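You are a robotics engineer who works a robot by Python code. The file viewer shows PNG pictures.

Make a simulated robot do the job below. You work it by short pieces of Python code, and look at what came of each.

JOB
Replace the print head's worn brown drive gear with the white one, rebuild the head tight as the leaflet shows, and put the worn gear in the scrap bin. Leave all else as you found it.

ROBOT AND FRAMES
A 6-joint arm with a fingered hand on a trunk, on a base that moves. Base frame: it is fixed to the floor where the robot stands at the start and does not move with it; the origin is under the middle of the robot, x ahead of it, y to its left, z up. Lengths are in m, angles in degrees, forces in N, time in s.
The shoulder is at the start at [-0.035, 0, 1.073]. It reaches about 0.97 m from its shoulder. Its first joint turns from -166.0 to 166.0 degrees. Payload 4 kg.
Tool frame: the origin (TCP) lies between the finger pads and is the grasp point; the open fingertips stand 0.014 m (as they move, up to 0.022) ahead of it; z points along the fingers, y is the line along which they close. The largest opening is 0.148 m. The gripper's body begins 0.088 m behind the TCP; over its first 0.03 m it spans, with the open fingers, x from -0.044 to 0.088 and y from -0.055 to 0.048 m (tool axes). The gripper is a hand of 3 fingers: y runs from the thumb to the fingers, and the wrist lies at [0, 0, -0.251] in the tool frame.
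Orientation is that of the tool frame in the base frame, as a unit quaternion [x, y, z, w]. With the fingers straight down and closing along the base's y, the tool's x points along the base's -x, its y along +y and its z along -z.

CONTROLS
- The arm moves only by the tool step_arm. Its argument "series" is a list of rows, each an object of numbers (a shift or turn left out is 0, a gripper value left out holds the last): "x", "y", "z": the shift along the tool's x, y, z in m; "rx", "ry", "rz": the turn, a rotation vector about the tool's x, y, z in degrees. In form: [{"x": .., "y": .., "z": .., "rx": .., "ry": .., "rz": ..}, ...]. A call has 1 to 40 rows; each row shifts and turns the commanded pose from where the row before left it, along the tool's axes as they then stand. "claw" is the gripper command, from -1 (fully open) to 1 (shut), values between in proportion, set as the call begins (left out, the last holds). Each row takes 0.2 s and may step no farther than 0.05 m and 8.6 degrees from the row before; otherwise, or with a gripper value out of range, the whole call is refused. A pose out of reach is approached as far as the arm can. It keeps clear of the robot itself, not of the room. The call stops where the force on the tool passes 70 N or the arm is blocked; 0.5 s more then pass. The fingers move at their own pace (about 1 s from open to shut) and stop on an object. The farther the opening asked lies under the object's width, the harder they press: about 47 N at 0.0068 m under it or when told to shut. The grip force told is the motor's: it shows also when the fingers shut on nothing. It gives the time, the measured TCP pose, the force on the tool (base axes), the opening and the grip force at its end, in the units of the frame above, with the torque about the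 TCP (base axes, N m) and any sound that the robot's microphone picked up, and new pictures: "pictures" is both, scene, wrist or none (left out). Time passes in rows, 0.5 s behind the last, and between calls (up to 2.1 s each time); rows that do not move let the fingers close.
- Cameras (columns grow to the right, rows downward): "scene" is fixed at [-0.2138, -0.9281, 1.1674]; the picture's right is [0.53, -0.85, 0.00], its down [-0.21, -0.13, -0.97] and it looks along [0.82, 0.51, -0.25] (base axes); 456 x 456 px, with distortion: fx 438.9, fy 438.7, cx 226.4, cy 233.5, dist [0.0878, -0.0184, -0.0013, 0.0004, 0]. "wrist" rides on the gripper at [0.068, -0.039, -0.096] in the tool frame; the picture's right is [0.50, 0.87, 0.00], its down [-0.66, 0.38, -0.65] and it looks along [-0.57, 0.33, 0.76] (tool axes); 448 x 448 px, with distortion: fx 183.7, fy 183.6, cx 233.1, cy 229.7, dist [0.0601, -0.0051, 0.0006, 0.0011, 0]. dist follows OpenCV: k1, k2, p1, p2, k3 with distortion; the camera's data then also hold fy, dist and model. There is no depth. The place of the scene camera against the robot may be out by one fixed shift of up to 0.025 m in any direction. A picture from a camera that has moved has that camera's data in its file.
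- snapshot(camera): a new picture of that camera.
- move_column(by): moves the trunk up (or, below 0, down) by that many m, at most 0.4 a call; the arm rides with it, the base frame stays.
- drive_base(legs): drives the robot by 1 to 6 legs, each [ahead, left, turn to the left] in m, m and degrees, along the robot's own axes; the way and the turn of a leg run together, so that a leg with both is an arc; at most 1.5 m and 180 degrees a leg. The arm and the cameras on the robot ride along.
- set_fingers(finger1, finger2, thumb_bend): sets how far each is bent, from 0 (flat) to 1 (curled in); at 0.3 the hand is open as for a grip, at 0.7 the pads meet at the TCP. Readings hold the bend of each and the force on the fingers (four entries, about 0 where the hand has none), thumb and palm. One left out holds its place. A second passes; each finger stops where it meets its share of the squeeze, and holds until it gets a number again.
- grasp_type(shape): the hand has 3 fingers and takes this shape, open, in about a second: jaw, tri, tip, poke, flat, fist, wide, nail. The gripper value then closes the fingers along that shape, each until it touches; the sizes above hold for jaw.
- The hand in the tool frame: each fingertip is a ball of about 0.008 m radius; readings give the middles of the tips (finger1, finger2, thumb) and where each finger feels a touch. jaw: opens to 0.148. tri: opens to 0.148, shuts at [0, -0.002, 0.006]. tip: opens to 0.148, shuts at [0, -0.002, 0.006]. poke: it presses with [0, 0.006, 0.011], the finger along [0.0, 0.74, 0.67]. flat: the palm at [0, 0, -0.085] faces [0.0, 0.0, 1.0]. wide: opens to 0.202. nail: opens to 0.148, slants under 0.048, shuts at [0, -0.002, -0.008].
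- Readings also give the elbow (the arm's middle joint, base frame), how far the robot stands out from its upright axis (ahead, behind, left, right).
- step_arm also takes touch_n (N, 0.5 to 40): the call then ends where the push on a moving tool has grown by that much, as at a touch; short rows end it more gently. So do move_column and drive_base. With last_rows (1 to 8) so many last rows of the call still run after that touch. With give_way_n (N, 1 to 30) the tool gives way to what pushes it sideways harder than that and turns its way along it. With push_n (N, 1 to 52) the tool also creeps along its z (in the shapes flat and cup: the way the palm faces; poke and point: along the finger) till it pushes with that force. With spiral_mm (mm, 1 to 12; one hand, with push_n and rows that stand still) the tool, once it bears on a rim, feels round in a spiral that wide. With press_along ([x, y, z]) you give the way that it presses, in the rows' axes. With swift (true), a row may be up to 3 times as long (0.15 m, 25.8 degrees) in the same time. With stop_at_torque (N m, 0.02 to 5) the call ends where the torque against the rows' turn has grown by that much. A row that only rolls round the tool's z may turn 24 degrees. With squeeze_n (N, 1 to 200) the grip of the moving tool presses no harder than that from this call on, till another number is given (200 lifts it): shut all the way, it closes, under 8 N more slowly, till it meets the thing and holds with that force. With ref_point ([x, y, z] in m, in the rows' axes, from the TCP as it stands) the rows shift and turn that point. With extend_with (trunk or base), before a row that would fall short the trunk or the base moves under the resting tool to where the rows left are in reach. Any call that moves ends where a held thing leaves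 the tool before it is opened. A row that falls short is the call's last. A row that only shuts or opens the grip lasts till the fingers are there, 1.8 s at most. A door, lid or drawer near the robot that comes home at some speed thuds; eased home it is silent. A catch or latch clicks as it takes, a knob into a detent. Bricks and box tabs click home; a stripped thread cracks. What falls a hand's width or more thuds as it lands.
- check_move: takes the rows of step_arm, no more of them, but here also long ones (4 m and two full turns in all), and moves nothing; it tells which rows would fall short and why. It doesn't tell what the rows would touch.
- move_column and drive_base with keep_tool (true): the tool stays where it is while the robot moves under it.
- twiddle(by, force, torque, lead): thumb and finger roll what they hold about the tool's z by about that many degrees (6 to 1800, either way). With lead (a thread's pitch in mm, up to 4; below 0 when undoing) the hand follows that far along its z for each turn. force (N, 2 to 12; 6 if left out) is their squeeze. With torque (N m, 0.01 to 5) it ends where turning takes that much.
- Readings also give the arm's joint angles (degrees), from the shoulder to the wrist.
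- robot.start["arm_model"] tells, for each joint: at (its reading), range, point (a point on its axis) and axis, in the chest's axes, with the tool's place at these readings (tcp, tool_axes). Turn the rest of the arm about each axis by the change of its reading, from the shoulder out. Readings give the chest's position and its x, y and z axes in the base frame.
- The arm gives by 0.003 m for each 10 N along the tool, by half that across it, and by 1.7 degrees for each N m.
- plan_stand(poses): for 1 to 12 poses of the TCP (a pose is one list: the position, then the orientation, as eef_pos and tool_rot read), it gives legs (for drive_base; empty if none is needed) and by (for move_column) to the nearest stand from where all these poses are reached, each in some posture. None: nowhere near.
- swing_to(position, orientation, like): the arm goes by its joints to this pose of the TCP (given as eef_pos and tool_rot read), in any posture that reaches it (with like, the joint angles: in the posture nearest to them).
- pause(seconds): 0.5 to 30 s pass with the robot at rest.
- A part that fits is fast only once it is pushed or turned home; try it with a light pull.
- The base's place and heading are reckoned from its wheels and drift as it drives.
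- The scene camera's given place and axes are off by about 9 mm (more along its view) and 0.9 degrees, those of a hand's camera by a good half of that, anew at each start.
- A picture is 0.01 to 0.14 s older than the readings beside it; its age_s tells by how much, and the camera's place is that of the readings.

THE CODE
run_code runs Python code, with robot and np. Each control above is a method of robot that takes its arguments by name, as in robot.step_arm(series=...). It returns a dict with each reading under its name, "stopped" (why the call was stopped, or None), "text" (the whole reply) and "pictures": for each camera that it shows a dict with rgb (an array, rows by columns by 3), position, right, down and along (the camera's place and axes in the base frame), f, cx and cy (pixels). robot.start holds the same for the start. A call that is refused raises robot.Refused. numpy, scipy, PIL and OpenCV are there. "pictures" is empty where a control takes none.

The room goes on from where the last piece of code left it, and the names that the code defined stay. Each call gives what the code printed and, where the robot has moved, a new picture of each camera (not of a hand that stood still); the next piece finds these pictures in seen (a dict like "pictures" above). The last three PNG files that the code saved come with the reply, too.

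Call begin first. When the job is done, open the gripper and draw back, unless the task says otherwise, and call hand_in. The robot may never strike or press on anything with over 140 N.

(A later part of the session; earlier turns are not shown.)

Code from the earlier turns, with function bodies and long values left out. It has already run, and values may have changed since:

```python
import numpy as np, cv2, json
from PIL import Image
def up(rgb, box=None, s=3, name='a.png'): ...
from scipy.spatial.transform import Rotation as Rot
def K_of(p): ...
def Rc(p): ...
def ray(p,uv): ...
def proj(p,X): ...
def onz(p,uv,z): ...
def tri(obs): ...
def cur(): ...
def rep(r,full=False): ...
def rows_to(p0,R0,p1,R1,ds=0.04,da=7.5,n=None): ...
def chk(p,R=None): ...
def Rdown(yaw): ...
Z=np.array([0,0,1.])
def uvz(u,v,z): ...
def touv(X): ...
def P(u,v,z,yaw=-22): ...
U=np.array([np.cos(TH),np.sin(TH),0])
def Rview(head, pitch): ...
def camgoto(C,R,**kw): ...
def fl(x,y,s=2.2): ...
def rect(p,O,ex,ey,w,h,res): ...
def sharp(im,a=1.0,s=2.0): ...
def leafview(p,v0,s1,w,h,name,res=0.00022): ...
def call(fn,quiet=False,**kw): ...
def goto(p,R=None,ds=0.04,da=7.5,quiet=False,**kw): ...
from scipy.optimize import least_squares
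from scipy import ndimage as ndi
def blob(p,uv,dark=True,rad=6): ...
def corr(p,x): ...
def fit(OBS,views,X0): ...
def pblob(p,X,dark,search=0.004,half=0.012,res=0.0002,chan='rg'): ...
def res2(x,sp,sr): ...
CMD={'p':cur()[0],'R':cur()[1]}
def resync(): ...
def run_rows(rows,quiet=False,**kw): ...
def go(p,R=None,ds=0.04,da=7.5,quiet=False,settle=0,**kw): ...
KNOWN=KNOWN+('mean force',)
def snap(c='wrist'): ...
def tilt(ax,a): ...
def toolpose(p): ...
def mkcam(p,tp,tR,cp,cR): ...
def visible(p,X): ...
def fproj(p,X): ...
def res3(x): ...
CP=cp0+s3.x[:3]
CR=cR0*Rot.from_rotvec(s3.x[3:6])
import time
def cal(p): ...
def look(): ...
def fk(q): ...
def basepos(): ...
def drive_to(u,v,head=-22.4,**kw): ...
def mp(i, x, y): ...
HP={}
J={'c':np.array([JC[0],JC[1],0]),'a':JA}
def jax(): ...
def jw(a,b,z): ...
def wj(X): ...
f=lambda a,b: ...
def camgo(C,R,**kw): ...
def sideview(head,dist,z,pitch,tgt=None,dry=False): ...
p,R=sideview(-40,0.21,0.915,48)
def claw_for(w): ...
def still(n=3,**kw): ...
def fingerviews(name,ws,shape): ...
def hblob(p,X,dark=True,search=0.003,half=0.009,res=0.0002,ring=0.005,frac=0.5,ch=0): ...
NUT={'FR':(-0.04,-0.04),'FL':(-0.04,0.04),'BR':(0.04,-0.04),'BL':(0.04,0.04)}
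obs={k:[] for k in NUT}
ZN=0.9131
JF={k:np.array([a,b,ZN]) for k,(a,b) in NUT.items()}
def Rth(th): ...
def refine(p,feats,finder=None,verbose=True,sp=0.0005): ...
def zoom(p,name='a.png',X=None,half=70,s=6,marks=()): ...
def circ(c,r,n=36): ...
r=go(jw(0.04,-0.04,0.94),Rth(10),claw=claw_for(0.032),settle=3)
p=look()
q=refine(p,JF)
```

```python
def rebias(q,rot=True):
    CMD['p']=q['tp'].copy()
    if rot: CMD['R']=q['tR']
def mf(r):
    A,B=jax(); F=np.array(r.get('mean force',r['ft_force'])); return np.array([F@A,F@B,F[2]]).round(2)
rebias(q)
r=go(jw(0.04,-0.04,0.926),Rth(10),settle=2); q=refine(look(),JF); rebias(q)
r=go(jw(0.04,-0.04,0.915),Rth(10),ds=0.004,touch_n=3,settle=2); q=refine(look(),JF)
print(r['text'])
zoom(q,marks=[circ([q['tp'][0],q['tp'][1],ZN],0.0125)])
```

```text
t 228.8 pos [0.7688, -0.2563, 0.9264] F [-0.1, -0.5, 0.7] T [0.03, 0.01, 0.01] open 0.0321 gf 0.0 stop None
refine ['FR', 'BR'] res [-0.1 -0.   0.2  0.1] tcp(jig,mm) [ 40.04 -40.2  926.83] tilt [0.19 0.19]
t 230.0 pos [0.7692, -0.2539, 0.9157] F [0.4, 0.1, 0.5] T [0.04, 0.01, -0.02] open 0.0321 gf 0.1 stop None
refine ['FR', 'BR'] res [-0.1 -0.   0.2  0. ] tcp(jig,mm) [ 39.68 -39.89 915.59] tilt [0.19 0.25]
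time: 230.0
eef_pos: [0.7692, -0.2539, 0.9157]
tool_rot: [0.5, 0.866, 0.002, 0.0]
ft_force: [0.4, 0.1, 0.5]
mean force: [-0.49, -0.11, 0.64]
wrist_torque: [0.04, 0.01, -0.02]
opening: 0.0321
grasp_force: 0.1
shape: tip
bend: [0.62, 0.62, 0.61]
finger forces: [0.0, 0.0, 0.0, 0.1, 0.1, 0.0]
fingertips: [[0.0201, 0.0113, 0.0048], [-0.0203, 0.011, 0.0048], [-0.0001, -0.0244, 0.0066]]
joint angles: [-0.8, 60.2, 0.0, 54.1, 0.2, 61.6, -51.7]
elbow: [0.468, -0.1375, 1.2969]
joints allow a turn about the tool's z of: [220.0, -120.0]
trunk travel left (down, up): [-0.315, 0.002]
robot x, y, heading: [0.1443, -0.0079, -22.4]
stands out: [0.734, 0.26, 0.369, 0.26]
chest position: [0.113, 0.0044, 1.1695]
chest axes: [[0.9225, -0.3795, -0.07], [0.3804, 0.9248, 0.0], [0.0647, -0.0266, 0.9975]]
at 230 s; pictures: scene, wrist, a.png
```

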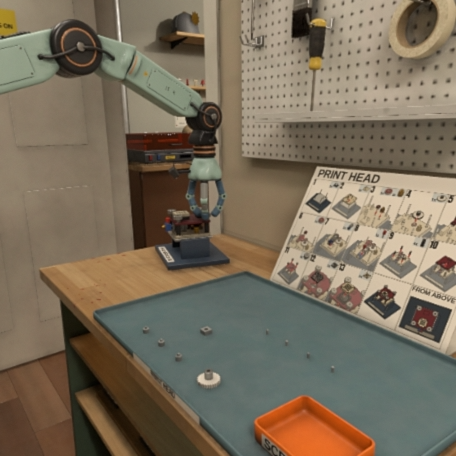

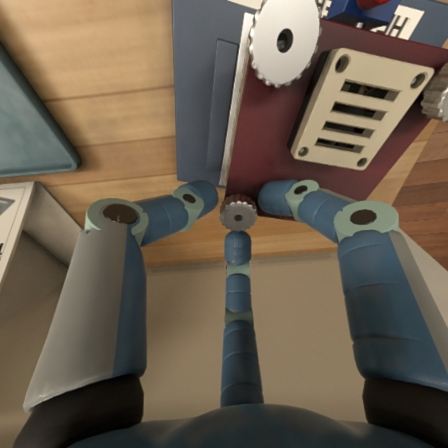

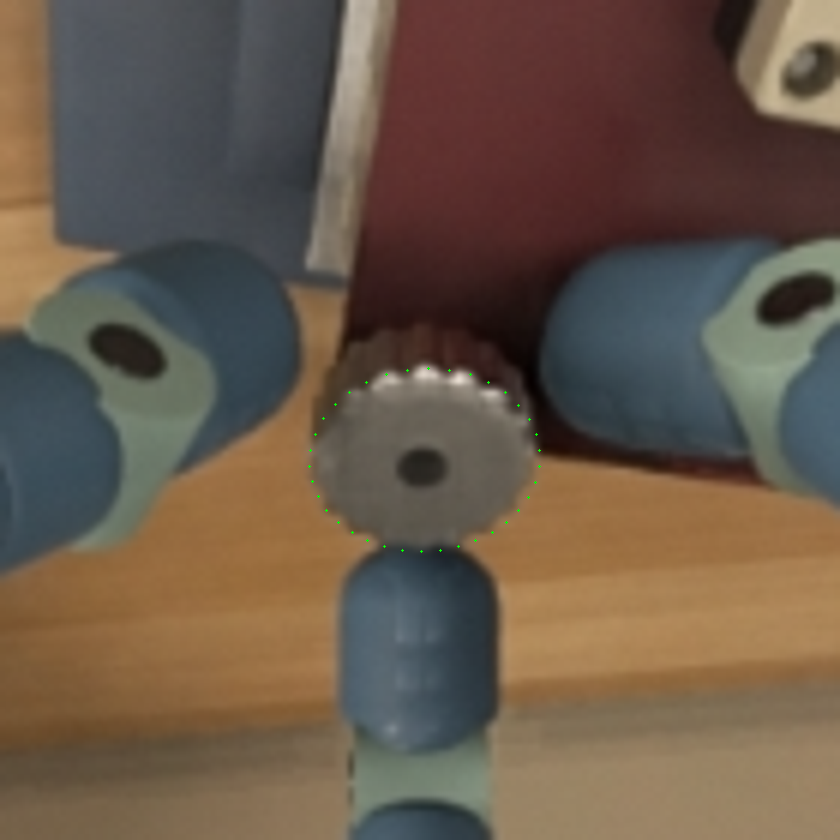

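```python
r=still(4,claw=1,squeeze_n=20); print(mf(r),r['finger forces'],r['fingertips']); print(r['text'])
def turn(deg,step=8,**kw):
    # deg>0: anticlockwise seen from above
    dz=kw.pop('dz',0); n=int(np.ceil(abs(deg)/step)); st=kw.pop('settle',0)
    return run_rows([dict(rz=-deg/n,z=-dz/n)]*n+[dict(x=0)]*st,**kw)
for i in range(8):
    r=turn(1.5,quiet=True,settle=2); print(i,mf(r),r['wrist_torque'],r['opening'],r['grasp_force'],r['joint angles'][-1],r['stopped'])
q=refine(look(),JF); zoom(q)
```

```text
t 231.8 pos [0.7687, -0.2555, 0.9146] F [-2.9, -2.6, -0.4] T [-0.01, 0.04, 0.01] open 0.0213 gf 20.1 stop None
  >> touch: [[0.0092, 0.0063, 0.0052], [-0.0117, 0.0064, 0.0054], [0.0001, -0.0115, 0.0049]]
[-0.14 -1.15  0.23] [16.0, 17.0, 0.0, 0.1, 16.9, 0.0] [[0.0152, 0.0078, 0.0044], [-0.0151, 0.0081, 0.0052], [-0.0005, -0.0169, 0.0044]]
time: 231.8
eef_pos: [0.7687, -0.2555, 0.9146]
tool_rot: [0.5, 0.866, 0.001, 0.0]
ft_force: [-2.9, -2.6, -0.4]
mean force: [-0.85, -0.79, 0.23]
wrist_torque: [-0.01, 0.04, 0.01]
opening: 0.0213
grasp_force: 20.1
shape: tip
bend: [0.66, 0.65, 0.64]
finger forces: [16.0, 17.0, 0.0, 0.1, 16.9, 0.0]
fingertips: [[0.0152, 0.0078, 0.0044], [-0.0151, 0.0081, 0.0052], [-0.0005, -0.0169, 0.0044]]
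touch: [[0.0092, 0.0063, 0.0052], [-0.0117, 0.0064, 0.0054], [0.0001, -0.0115, 0.0049]]
joint angles: [-0.8, 60.3, 0.0, 54.1, 0.1, 61.6, -51.6]
elbow: [0.468, -0.1386, 1.2975]
joints allow a turn about the tool's z of: [220.0, -120.0]
trunk travel left (down, up): [-0.315, 0.002]
robot x, y, heading: [0.1443, -0.0079, -22.4]
stands out: [0.73, 0.26, 0.369, 0.26]
chest position: [0.1129, 0.0041, 1.1695]
chest axes: [[0.9225, -0.3795, -0.0701], [0.3805, 0.9248, 0.0002], [0.0648, -0.0269, 0.9975]]
  >> touch: [[0.0102, 0.0068, 0.0048], [-0.011, 0.0057, 0.0051], [-0.0001, -0.0122, 0.005]]
0 [-0.84 -1.11 -0.25] [-0.01, 0.03, -0.02] 0.0216 13.7 -53.1 None
  >> touch: [[0.0102, 0.0066, 0.0051], [-0.01, 0.0063, 0.0052], [0.0, -0.0127, 0.0045]]
1 [-1.15 -0.29  0.03] [0.01, 0.04, 0.01] 0.0216 13.6 -54.6 None
  >> touch: [[0.0102, 0.0068, 0.0042], [-0.011, 0.0059, 0.0043], [0.0001, -0.012, 0.005]]
2 [-0.44 -0.19  0.11] [-0.07, 0.01, -0.06] 0.0216 19.8 -56.0 None
  >> touch: [[0.0105, 0.0068, 0.0049], [-0.0112, 0.0055, 0.0052], [0.0003, -0.011, 0.0054]]
3 [-0.68 -0.57 -0.27] [-0.04, -0.02, -0.12] 0.0214 19.8 -57.3 None
  >> touch: [[0.0096, 0.0081, 0.0048], [-0.0108, 0.0065, 0.0046], [-0.0004, -0.0118, 0.006]]
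4 [-0.31 -0.38  0.21] [-0.01, -0.07, -0.11] 0.0213 20.4 -58.8 None
  >> touch: [[0.0097, 0.0071, 0.0054], [-0.0112, 0.0068, 0.0057], [0.0008, -0.0116, 0.0052]]
5 [-2.63 -1.08  0.1 ] [-0.02, 0.0, -0.14] 0.0214 20.0 -60.1 None
  >> touch: [[0.011, 0.0071, 0.0057], [-0.0099, 0.0069, 0.005], [0.0002, -0.011, 0.0049]]
6 [-0.77 -0.56  0.15] [-0.05, -0.01, -0.14] 0.0214 19.8 -61.9 None
  >> touch: [[0.0111, 0.0075, 0.0056], [-0.0103, 0.0081, 0.0044], [-0.0003, -0.0108, 0.0051]]
7 [-1.7  -3.09 -0.38] [0.02, -0.02, -0.12] 0.0214 20.3 -63.1 None
refine ['FR', 'BR'] res [-0.1 -0.   0.2  0. ] tcp(jig,mm) [ 40.16 -40.9  914.14] tilt [-0.05  0.05]
at 239 s; pictures: scene, wrist, a.png
```

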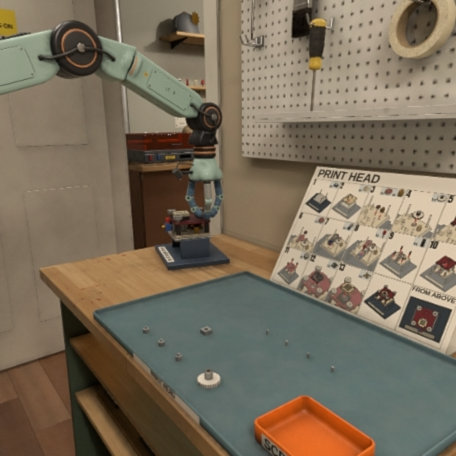

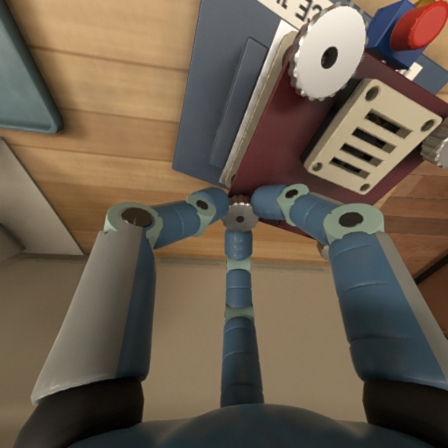

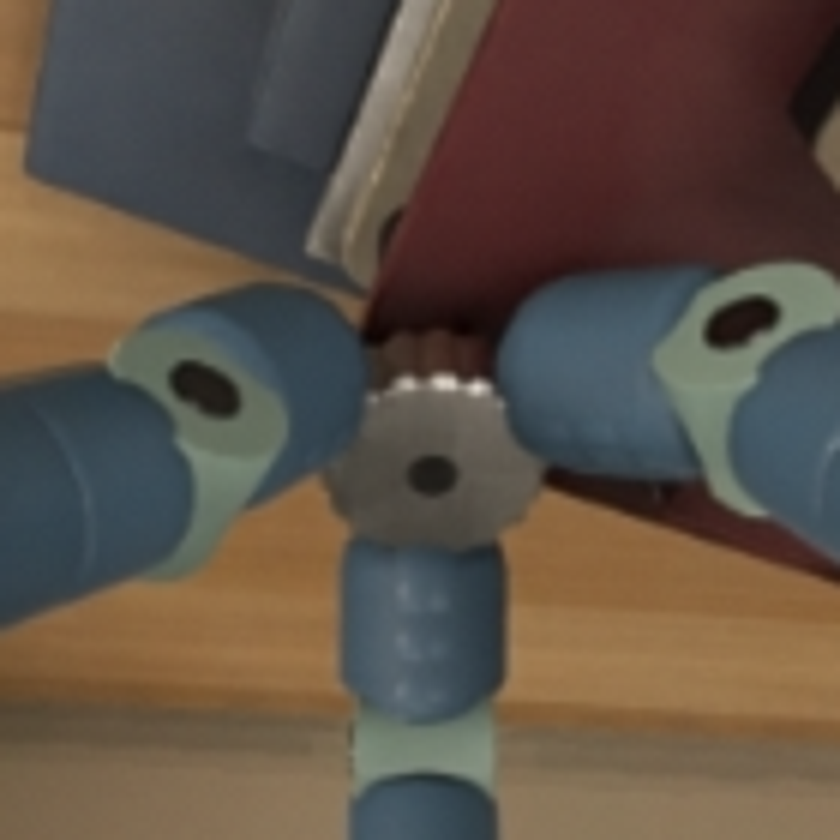

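```python
KNOWN=KNOWN+('touch:',)
def theta():
    x=CMD['R'].apply([-np.cos(np.radians(30)),0.5,0]); A,B=jax(); return np.degrees(np.arctan2(x@B,x@A))
for i in range(10):
    r=turn(5,quiet=True,settle=2); print(round(theta(),1),mf(r),r['wrist_torque'],r['opening'],r['grasp_force'],r['stopped'])
q=refine(look(),JF); zoom(q)
```

```text
27.0 [-1.13 -3.25 -0.15] [-0.02, -0.04, -0.12] 0.0216 20.4 None
32.0 [-1.71 -2.48 -0.07] [-0.01, -0.02, -0.14] 0.0221 20.6 None
37.0 [-0.34 -3.11  0.48] [0.03, -0.01, -0.09] 0.0221 20.0 None
42.0 [-1.03 -2.69 -0.32] [0.01, -0.02, -0.1] 0.0221 20.0 None
47.0 [ 1.68 -3.01  0.01] [0.0, -0.03, -0.07] 0.0219 19.9 None
52.0 [ 1.11 -3.   -0.36] [-0.02, -0.01, -0.06] 0.0219 19.6 None
57.0 [ 2.04 -1.36  0.11] [0.0, -0.04, -0.08] 0.0219 20.3 None
62.0 [ 1.43 -3.18 -0.03] [-0.02, -0.03, -0.07] 0.0219 20.1 None
67.0 [ 2.09 -1.72  0.35] [-0.01, -0.02, -0.07] 0.0219 20.3 None
72.0 [ 2.4  -1.34 -0.55] [-0.02, -0.01, -0.03] 0.0219 20.1 None
refine ['FR', 'BR', 'BL'] res [-0.1 -0.1  0.   0.   0.1  0.1] tcp(jig,mm) [ 40.3  -40.38 914.19] tilt [0.03 0.14]
at 247 s; pictures: scene, wrist, a.png
```

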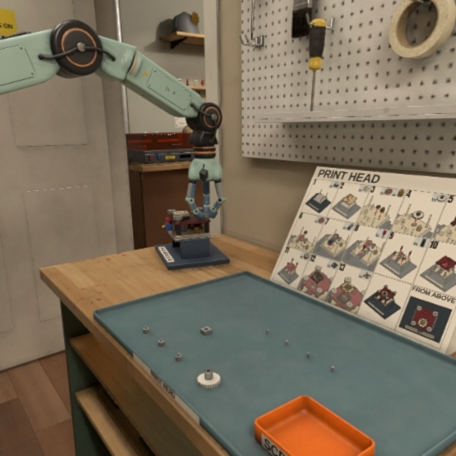

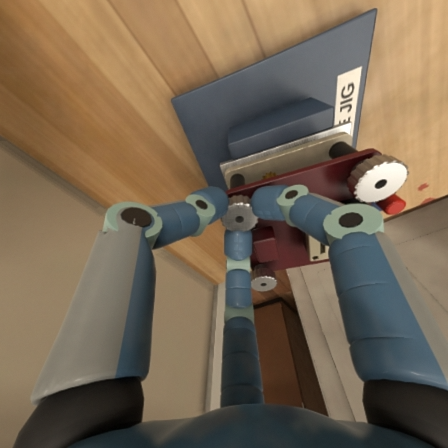

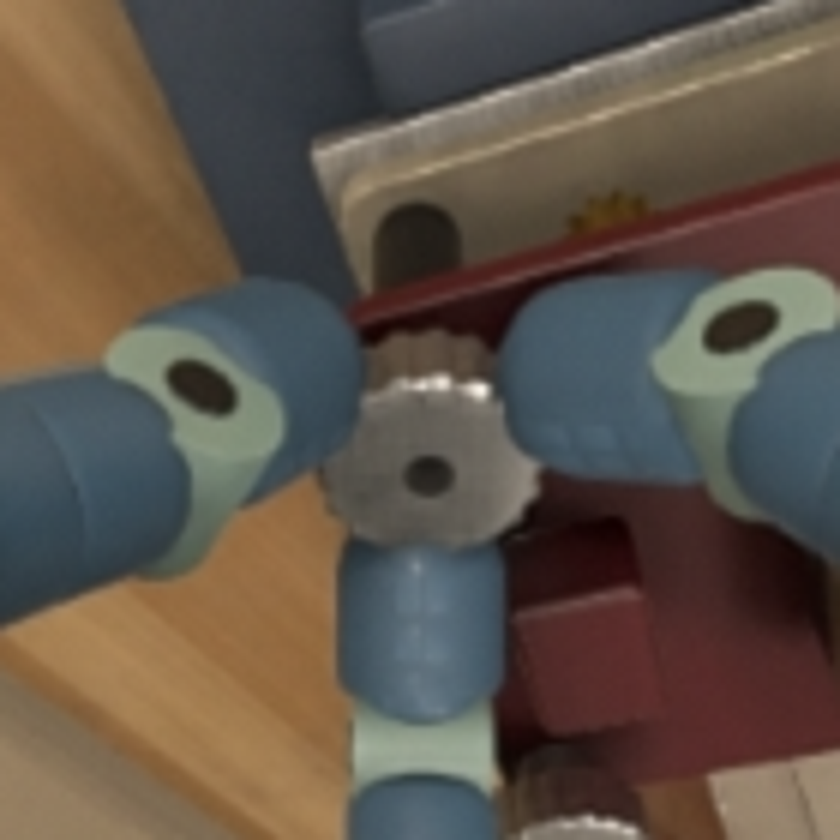

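```python
def nutz(q,k,z0):
    a,b=NUT[k]; X=hblob(q,jw(a,b,z0),search=0.004)
    if X is None: return None
    o=q['position']; d=X-o; c=jw(a,b,0); t=((c-o)[:2]@d[:2])/(d[:2]@d[:2]); return float(o[2]+t*d[2])
def up_(dz,settle=0,**kw): return run_rows([dict(z=-dz)]+[dict(x=0)]*settle,**kw)
def opento(w,n=2,**kw): return still(n,claw=claw_for(w),quiet=True,**kw)
def shut(f,n=3): return still(n,claw=1,squeeze_n=f,quiet=True)
TURNED={'BR':62}
t0=time.time()
zt=ZN
for i in range(5):
    opento(0.030); turn(10-theta(),step=20,quiet=True)
    shut(10)
    r=turn(60,step=10,dz=0.0002,quiet=True,settle=2); TURNED['BR']+=60
    f1=mf(r); T=r['wrist_torque'][2]
    r=up_(0.001,settle=3,quiet=True); f2=mf(r); up_(-0.001,quiet=True)
    q=refine(look(),{k:JF[k] for k in ('FR','BL')},verbose=False); zt=nutz(q,'BR',zt) or zt
    print(TURNED['BR'],f1,T,'pull',f2,'open',r['opening'],'nut z',round(zt,4),'tcp',wj(q['tp']).round(4))
    if f2[2]>-0.8: break
print(time.time()-t0); zoom(q)
```

```text
122 [-1.44  0.16  0.12] 0.03 pull [-0.82  0.12 -1.86] open 0.0221 nut z 0.9133 tcp [ 0.0397 -0.04    0.9143]
182 [-0.39 -0.11 -0.13] -0.02 pull [-0.79 -0.79 -1.37] open 0.0238 nut z 0.9133 tcp [ 0.0399 -0.0397  0.9148]
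242 [-1.52 -0.36  0.11] -0.03 pull [-0.5  -0.16 -1.73] open 0.0217 nut z 0.9134 tcp [ 0.0398 -0.0399  0.9142]
302 [-1.04 -0.99 -0.26] -0.04 pull [-0.67 -0.09 -0.3 ] open 0.0221 nut z 0.9135 tcp [ 0.0396 -0.0399  0.9143]
225.83075618743896
at 277 s; pictures: scene, wrist, a.png
```

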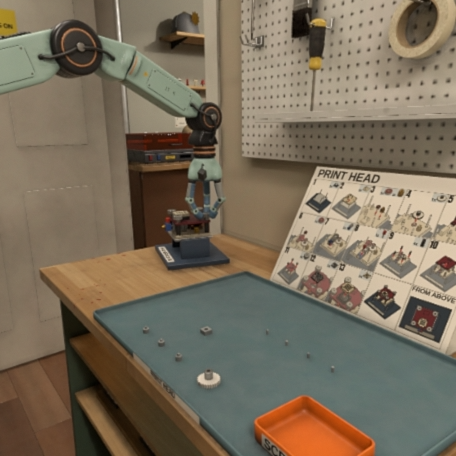

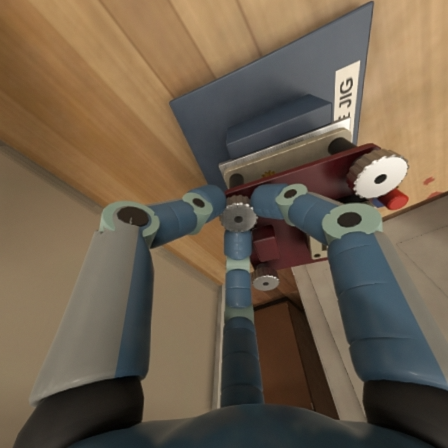

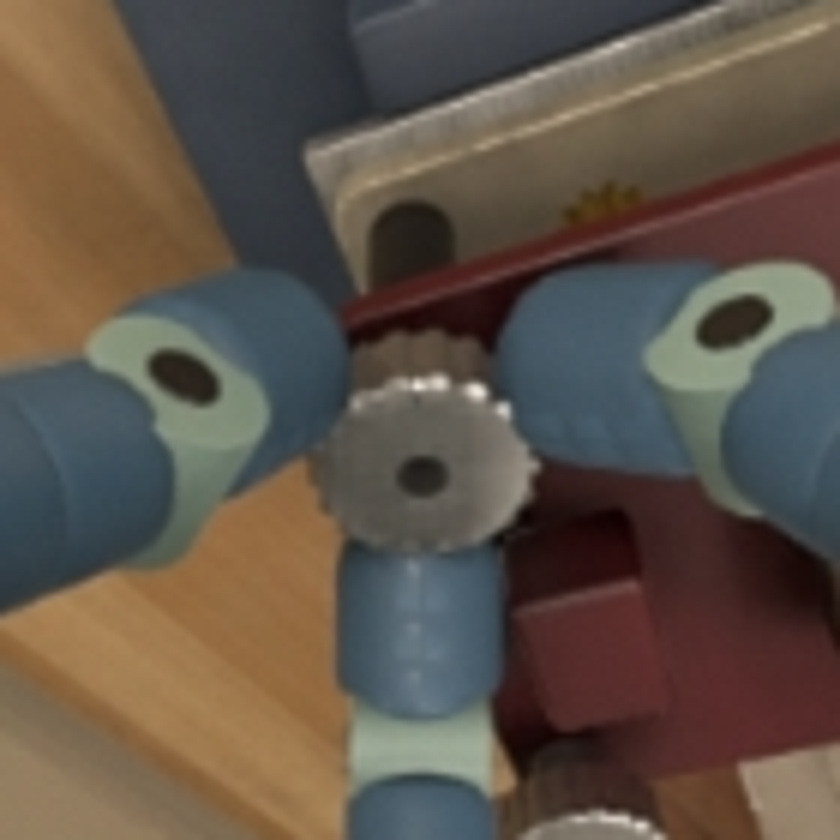

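```python
t0=time.time()
for i in range(3):
    r=up_(0.001,settle=2,quiet=True); print(mf(r),r['eef_pos'],round(time.time()-t0,1))
    if mf(r)[2]<-3.5: break
npull=i+1
p=look(); print(time.time()-t0)
q=refine(p,{k:JF[k] for k in ('FR','BL')}); print(nutz(q,'BR',zt),time.time()-t0)
```

```text
[-0.71 -0.48 -2.11] [0.7705, -0.2553, 0.9145] 9.9
[-1.18 -0.03 -2.92] [0.7706, -0.2553, 0.9145] 16.4
[-1.22 -0.53 -5.22] [0.7685, -0.2553, 0.9149] 22.4
24.059909343719482
refine ['FR', 'BL'] res [-0.  -0.1  0.1  0.2] tcp(jig,mm) [ 39.74 -39.64 914.59] tilt [-0.04  0.15]
0.9133429609034782 24.10943913459778
at 279 s; pictures: scene, wrist
```

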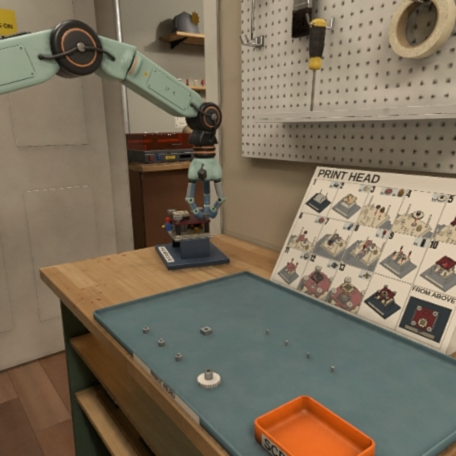

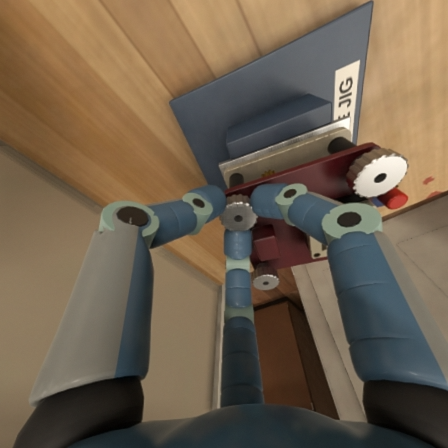

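```python
t0=time.time()
up_(-0.001*npull,quiet=True); opento(0.030)
TH_={'th':theta()}
def roll(deg,pre=(),post=(),**kw):
    n=int(np.ceil(abs(deg)/23.9)); TH_['th']+=deg
    return run_rows(list(pre)+[dict(rz=-deg/n)]*n+list(post),**kw)
oth={k:JF[k] for k in ('FR','BL','FL')}
r=roll(-200-TH_['th'],pre=[dict(z=-0.008)],post=[dict(z=0.005),dict(x=0)]); print(r['joint angles'],time.time()-t0)
q=refine(look(),oth); print(nutz(q,'BR',zt),wj(CMD['p']))
zoom(q,marks=[circ([q['tp'][0],q['tp'][1],zt],0.0125)])
```

```text
t 285.0 pos [0.7684, -0.2558, 0.9166] F [-0.6, 0.3, 0.6] T [0.0, 0.01, 0.03] open 0.0296 gf 0.1 stop None
[-0.8, 60.1, 0.0, 54.1, 0.0, 61.8, 158.3] 17.113972663879395
refine ['FR', 'FL'] res [ 0.1  0.1 -0.1 -0. ] tcp(jig,mm) [ 39.16 -39.47 916.8 ] tilt [-0.01  0.18]
0.913915154165197 [ 0.04   -0.04    0.9188]
at 285 s; pictures: scene, wrist, a.png
```

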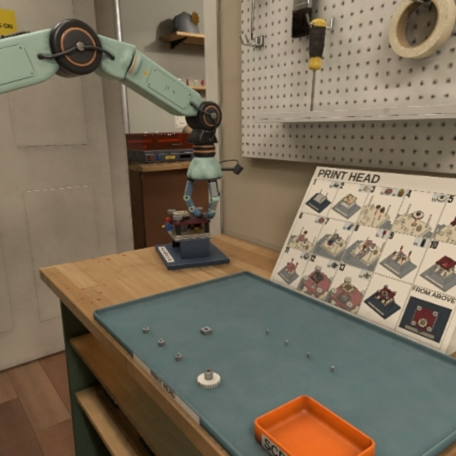

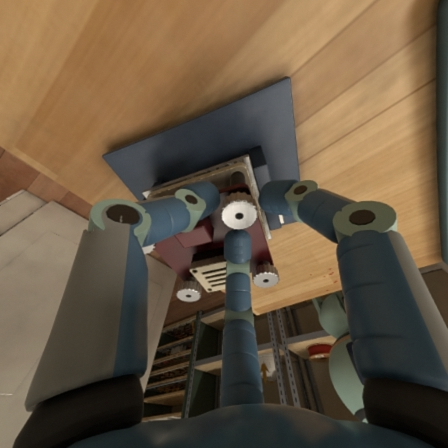

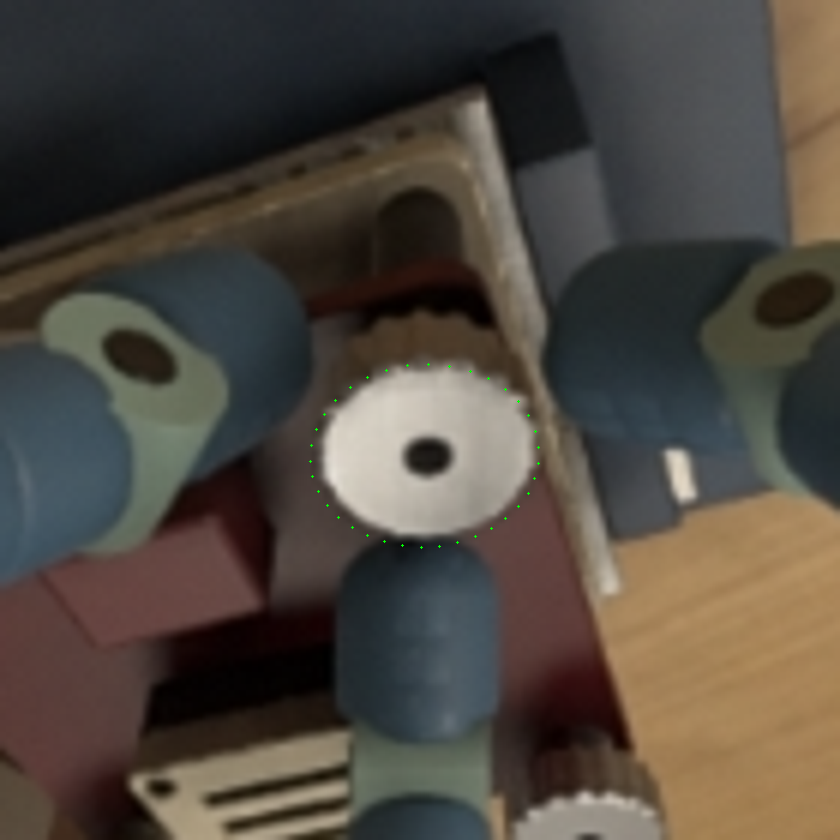

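```python
t0=time.time()
rebias(q,rot=False); r=go(jw(0.04,-0.04,0.9168),CMD['R'],quiet=True)
shut(10,2); print(time.time()-t0)
r=roll(320,post=[dict(x=0)]*2); TURNED['BR']+=320; print(mf(r),r['joint angles'],time.time()-t0)
q=refine(look(),oth); zt=nutz(q,'BR',zt); print(zt)
r=up_(0.0025,settle=2); print(mf(r),time.time()-t0)
zoom(q,marks=[circ([q['tp'][0],q['tp'][1],zt],0.0125)])
```

```text
7.6746885776519775
t 290.1 pos [0.7693, -0.2571, 0.9166] F [-1.4, 2.7, 0.2] T [0.0, 0.02, -0.02] open 0.0193 gf 9.9 stop None
[-2.75  0.52 -0.12] [-0.8, 60.4, 0.0, 53.4, -0.2, 62.3, -161.7] 33.124661445617676
refine ['BL', 'FL'] res [-0.1  0.1  0.1 -0. ] tcp(jig,mm) [ 40.34 -39.95 917.24] tilt [-0.19 -0.05]
0.9145078111397036
t 290.8 pos [0.7701, -0.2563, 0.9171] F [-0.3, 1.2, -4.9] T [0.01, 0.01, -0.03] open 0.0184 gf 9.7 stop None
[-1.59  0.6  -4.81] 40.11471962928772
at 291 s; pictures: scene, wrist, a.png
```

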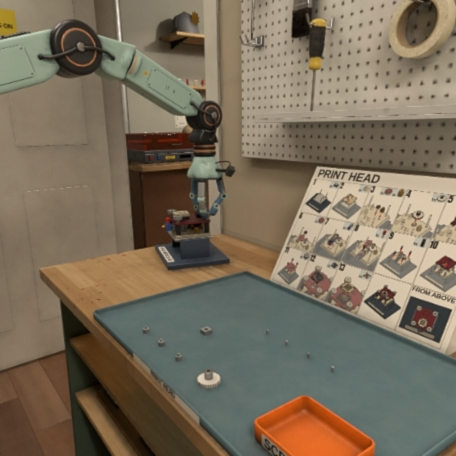

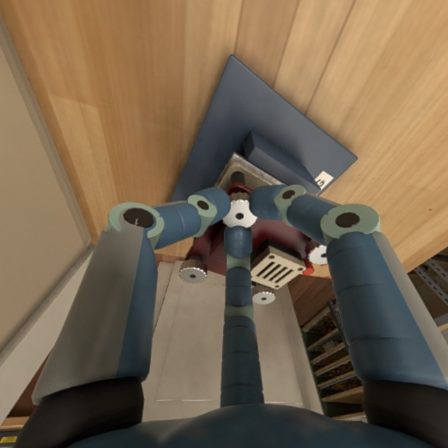

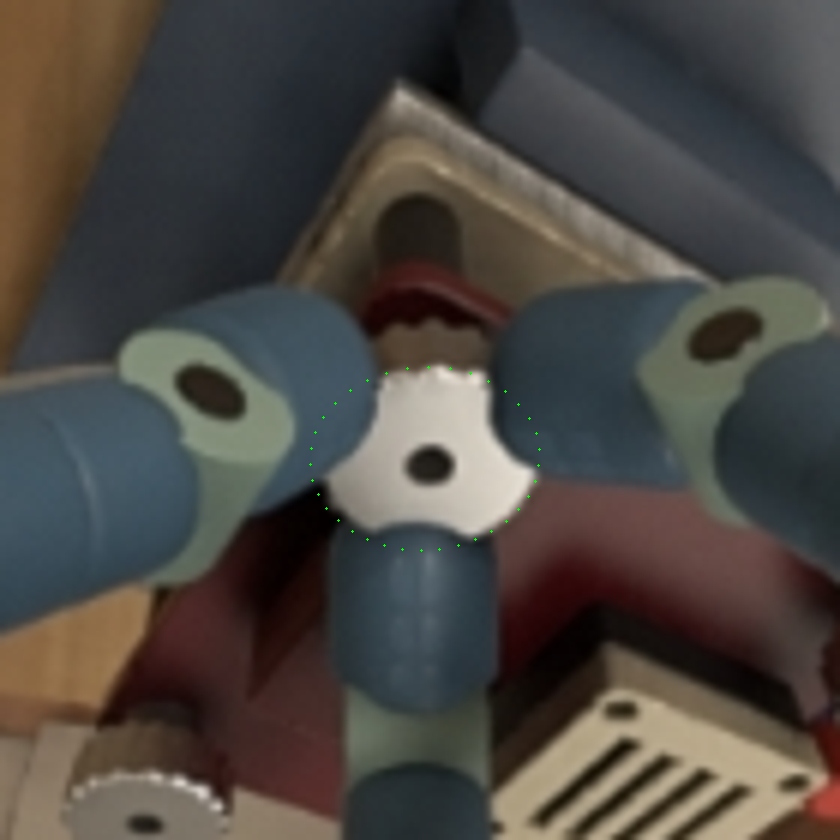

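```python
def undo_stroke(k,zt,oth,ztcp_min=0.9160,pulled=0.0025,deg=320,th0=-200,pitch=0.0008):
    a,b=NUT[k]
    if pulled: up_(-pulled,quiet=True)
    opento(0.030)
    r=roll(th0-TH_['th'],pre=[dict(z=-0.006)],post=[dict(z=0.004),dict(x=0)],quiet=True)
    q=refine(look(),oth,verbose=False); rebias(q,rot=False)
    z1=nutz(q,k,zt)
    r=go(jw(a,b,max(ztcp_min,zt+0.0008)),CMD['R'],quiet=True)
    r=shut(10,2); o1=r['opening']
    r=roll(deg,post=[dict(x=0)],quiet=True); TURNED[k]+=deg; f1=mf(r); T=r['wrist_torque']
    q=refine(look(),oth,verbose=False); zn=nutz(q,k,zt+pitch*deg/360) or zt+pitch*deg/360
    r=up_(0.0025,settle=2,quiet=True); f2=mf(r)
    print(k,TURNED[k],'z before',None if z1 is None else round(z1,4),'after',round(zn,4),'open',o1,r['opening'],'F',f1,'T',T,'pull',f2,'tcp',wj(q['tp']).round(4),r['stopped'])
    return zn,f2[2]>-1.5,q
t0=time.time()
for i in range(3):
    zt,free,q=undo_stroke('BR',zt,oth)
    if free: break
print(time.time()-t0); zoom(q)
```

```text
BR 942 z before 0.9144 after 0.9149 open 0.0198 0.0184 F [-0.79 -0.93 -0.1 ] T [-0.01, -0.02, -0.04] pull [-1.08 -2.01 -3.42] tcp [ 0.0399 -0.0408  0.9158] None
BR 1262 z before 0.9152 after 0.9158 open 0.0211 0.0194 F [-2.6   1.08  3.  ] T [0.01, -0.03, 0.0] pull [-3.12  1.14 -2.36] tcp [ 0.0408 -0.0395  0.9154] None
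BR 1582 z before 0.9162 after 0.9158 open 0.0201 0.0198 F [ 0.28  1.54 -0.1 ] T [-0.01, -0.01, 0.0] pull [-0.1   0.12 -0.23] tcp [ 0.0398 -0.0397  0.9165] None
236.1807222366333
at 325 s; pictures: scene, wrist, a.png
```

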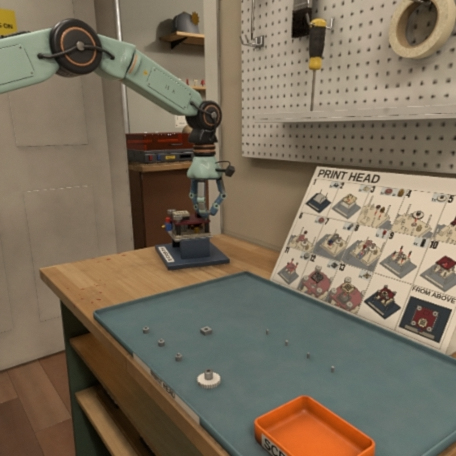

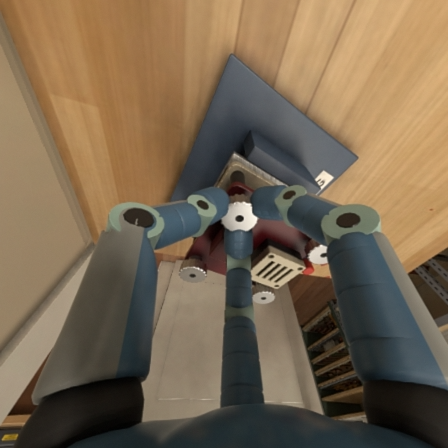

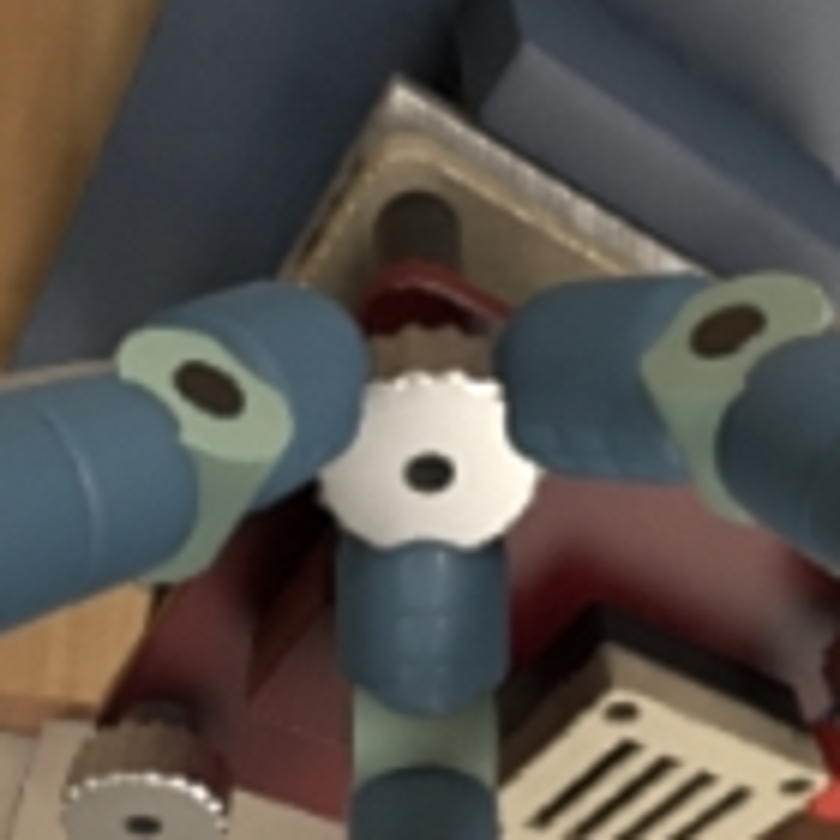

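```python
r=run_rows([dict(z=-0.002)]*4+[dict(x=0)],touch_n=3); print(mf(r))
if not r['stopped']:
    r=run_rows([dict(z=-0.008)]*3+[dict(x=0)]); print(mf(r))
q=refine(look(),oth); zoom(q)
print(r['fingertips'],r.get('touch'),r['finger forces'])
```

```text
t 326.1 pos [0.7697, -0.2576, 0.9278] F [0.6, -0.5, -0.9] T [-0.01, -0.01, -0.03] open 0.0195 gf 10.4 stop None
[ 0.78  0.   -0.9 ]
t 327.1 pos [0.7695, -0.2552, 0.9514] F [0.4, -0.1, -0.1] T [-0.03, -0.01, -0.01] open 0.0195 gf 9.6 stop None
[ 0.37  0.18 -0.1 ]
refine ['BL', 'FL'] res [ 0.1  0.  -0.1 -0.1] tcp(jig,mm) [ 41.1  -40.72 950.96] tilt [0.   0.05]
[[0.0122, 0.0061, 0.0037], [-0.0123, 0.0067, 0.0034], [0.0002, -0.0149, 0.0053]] [[0.0106, 0.0063, 0.004], [-0.0086, 0.005, 0.0035], [0.0011, -0.013, 0.0054]] [8.2, 5.7, 0.1, 0.0, 7.9, 0.0]
at 327 s; pictures: scene, wrist, a.png
```

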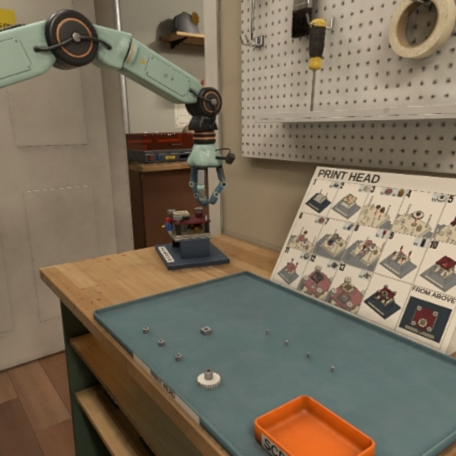

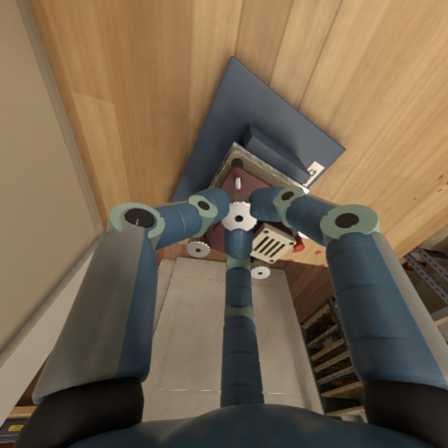

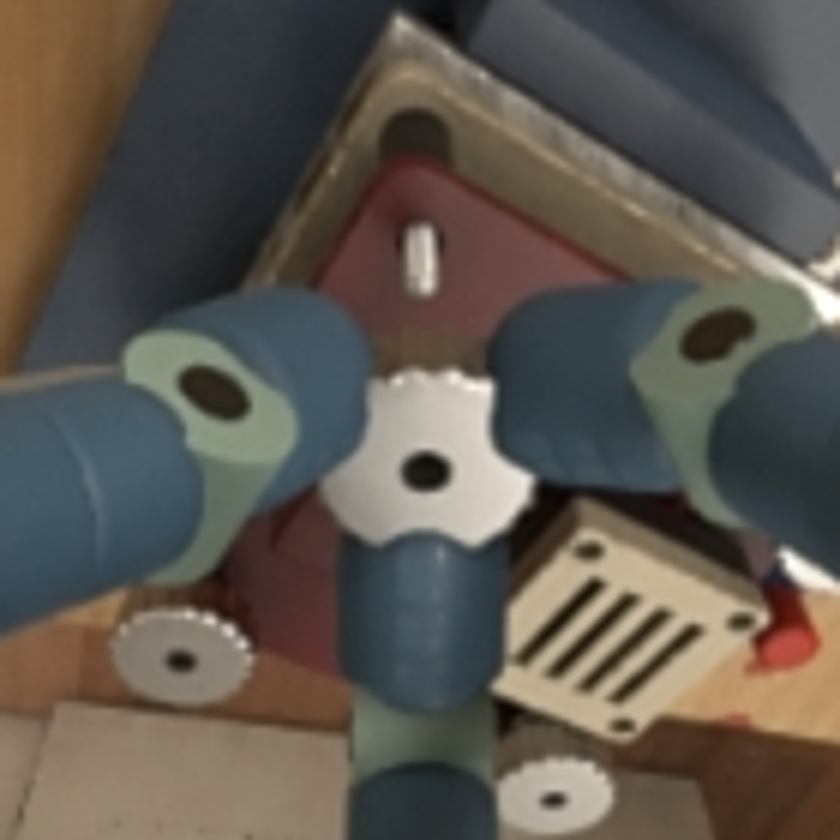

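```python
t0=time.time()
def yaw_now():
    y=CMD['R'].apply([0,1,0]); return np.degrees(np.arctan2(y[1],y[0]))-90
def setyaw(yaw,**kw):
    # roll to a base yaw within the wrist's range, using the tracked theta
    return roll((yaw+70-(J['a']+40))-TH_['th'],**kw)
r=setyaw(-52.4,squeeze_n=5,quiet=True)
r=go(uvz(0.64,-0.17,0.95),Rdown(-52.4),ds=0.045)
r=go(uvz(0.64,-0.17,0.825),Rdown(-52.4),ds=0.045,settle=1); print(r['fingertips'],r.get('touch'))
p=look(); zoom(p,half=110,s=4)
print(p['tp'],CMD['p'],time.time()-t0)
```

```text
t 330.4 pos [0.5284, -0.3994, 0.9504] F [0.3, 0.0, 1.1] T [0.01, 0.0, 0.0] open 0.0191 gf 4.5 stop None
t 331.6 pos [0.5273, -0.4004, 0.824] F [0.3, 0.2, -0.4] T [0.01, -0.03, 0.0] open 0.0205 gf 4.7 stop None
[[0.0142, 0.0085, 0.0039], [-0.0136, 0.0062, 0.0038], [0.0006, -0.0154, 0.0052]] [[0.0107, 0.0045, 0.0041], [-0.0103, 0.0047, 0.0042], [0.0008, -0.0131, 0.0053]]
[ 0.5275 -0.4001  0.8239] [ 0.5269 -0.4011  0.825 ] 9.653138160705566
at 332 s; pictures: scene, wrist, a.png
```

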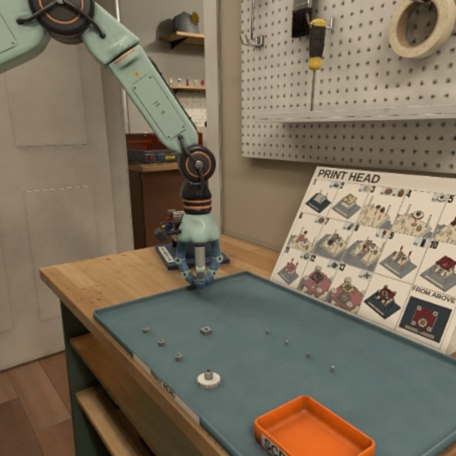

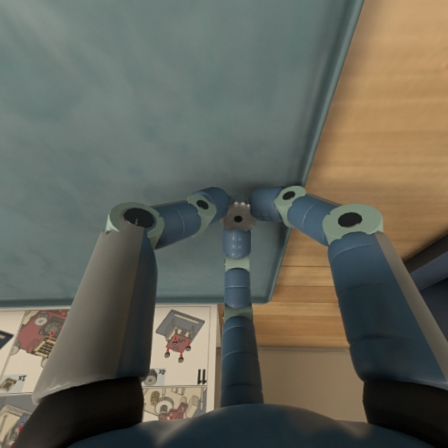

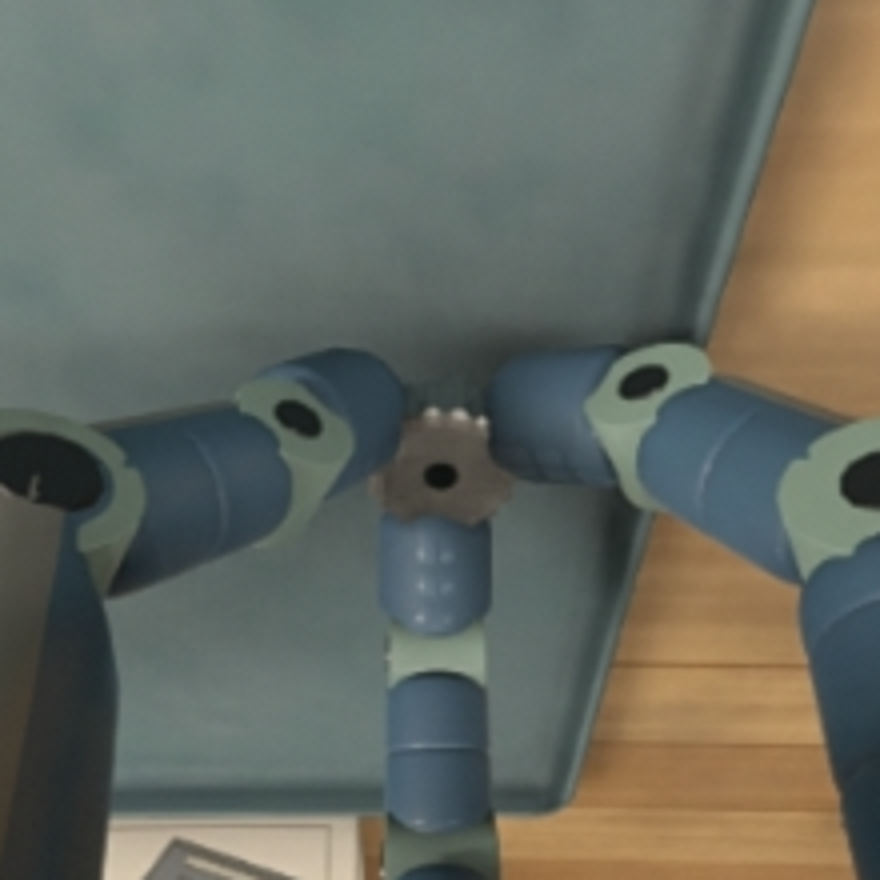

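```python
r=run_rows([dict(z=0.012)],quiet=True)
r=run_rows([dict(z=0.001)]*16,touch_n=1.5); print(r['text'])
r=still(3); print(mf(r))
```

```text
t 335.1 pos [0.5287, -0.4033, 0.8036] F [-0.2, 0.2, 0.7] T [-0.03, 0.0, -0.02] open 0.0199 gf 5.3 stop stopped in row 11: the force on the tool changed by as much as was asked; the commanded pose now lies on the row's line, as far along as the tool got
  >> stopped in row 11: the force on the tool changed by as much as was asked; the commanded pose now lies on the row's line, as far along as the tool got
time: 335.1
eef_pos: [0.5287, -0.4033, 0.8036]
tool_rot: [0.442, 0.897, -0.001, 0.001]
ft_force: [-0.2, 0.2, 0.7]
wrist_torque: [-0.03, 0.0, -0.02]
opening: 0.0199
grasp_force: 5.3
shape: tip
bend: [0.66, 0.67, 0.65]
finger forces: [3.4, 1.9, 0.1, 0.0, 3.6, 0.0]
fingertips: [[0.0138, 0.0079, 0.005], [-0.0133, 0.0066, 0.0045], [-0.0002, -0.015, 0.0057]]
touch: [[0.0113, 0.0054, 0.0052], [-0.0095, 0.0047, 0.0049], [0.0014, -0.013, 0.0052]]
joint angles: [22.8, 55.2, 0.0, 89.7, 2.7, 31.4, -84.9]
elbow: [0.3841, -0.2475, 1.3285]
joints allow a turn about the tool's z of: [250.0, -80.0]
trunk travel left (down, up): [-0.315, 0.001]
robot x, y, heading: [0.1443, -0.0079, -22.4]
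stands out: [0.561, 0.26, 0.369, 0.275]
chest position: [0.1131, 0.0044, 1.1695]
chest axes: [[0.9225, -0.3795, -0.0701], [0.3804, 0.9248, 0.0], [0.0648, -0.0266, 0.9975]]
stopped in row 11: the force on the tool changed by as much as was asked; the commanded pose now lies on the row's line, as far along as the tool got
t 335.7 pos [0.5287, -0.4033, 0.8036] F [0.2, 0.3, 1.1] T [-0.01, 0.0, 0.0] open 0.0199 gf 5.1 stop None
[0.23 0.06 0.71]
at 336 s; pictures: scene, wrist
```

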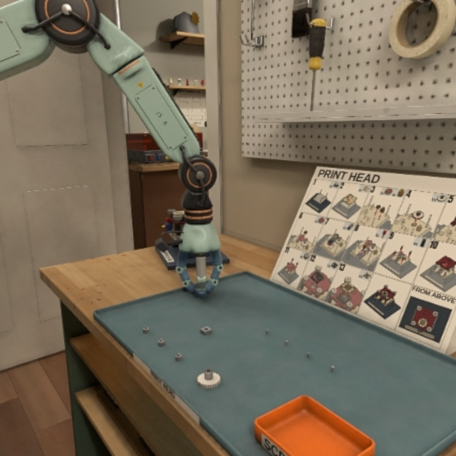

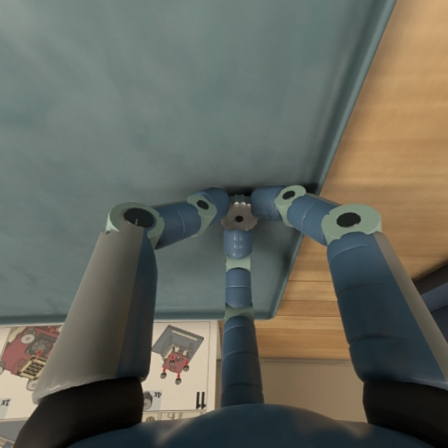

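```python
opento(0.036,3); r=run_rows([dict(z=-0.005),dict(z=-0.015),dict(x=0)],quiet=True)
p=look(); PARK={}
X=hblob(p,uvz(0.64,-0.17,0.8035),search=0.006,half=0.012); print(None if X is None else touv(X)); PARK['BR']=X
zoom(p,'a.png')
r=go(uvz(0.64,-0.17,0.95),Rdown(-52.4),ds=0.045,quiet=True)
TH_['th']=theta()
r=go(jw(0.04,0.04,0.94),Rth(-10),ds=0.045,claw=claw_for(0.032),settle=1); TH_['th']=theta(); print(r['joint angles'])
oth={k:JF[k] for k in ('FR','BL','FL')}
q=refine(look(),oth); rebias(q,rot=False); zoom(q,'b.png',marks=[circ([q['tp'][0],q['tp'][1],ZN],0.0125)])
```

```text
[ 0.6408 -0.1698  0.8035]
t 341.2 pos [0.8177, -0.192, 0.9415] F [0.1, -1.1, -0.3] T [-0.01, 0.01, 0.01] open 0.032 gf 0.1 stop None
[-7.2, 65.6, 0.0, 38.4, -0.6, 72.4, -25.2]
refine ['FR', 'BL', 'FL'] res [-0.1  0.1  0.  -0.   0.  -0. ] tcp(jig,mm) [ 36.36  40.41 941.95] tilt [-0.32  0.03]
at 341 s; pictures: scene, wrist, a.png, b.png
```

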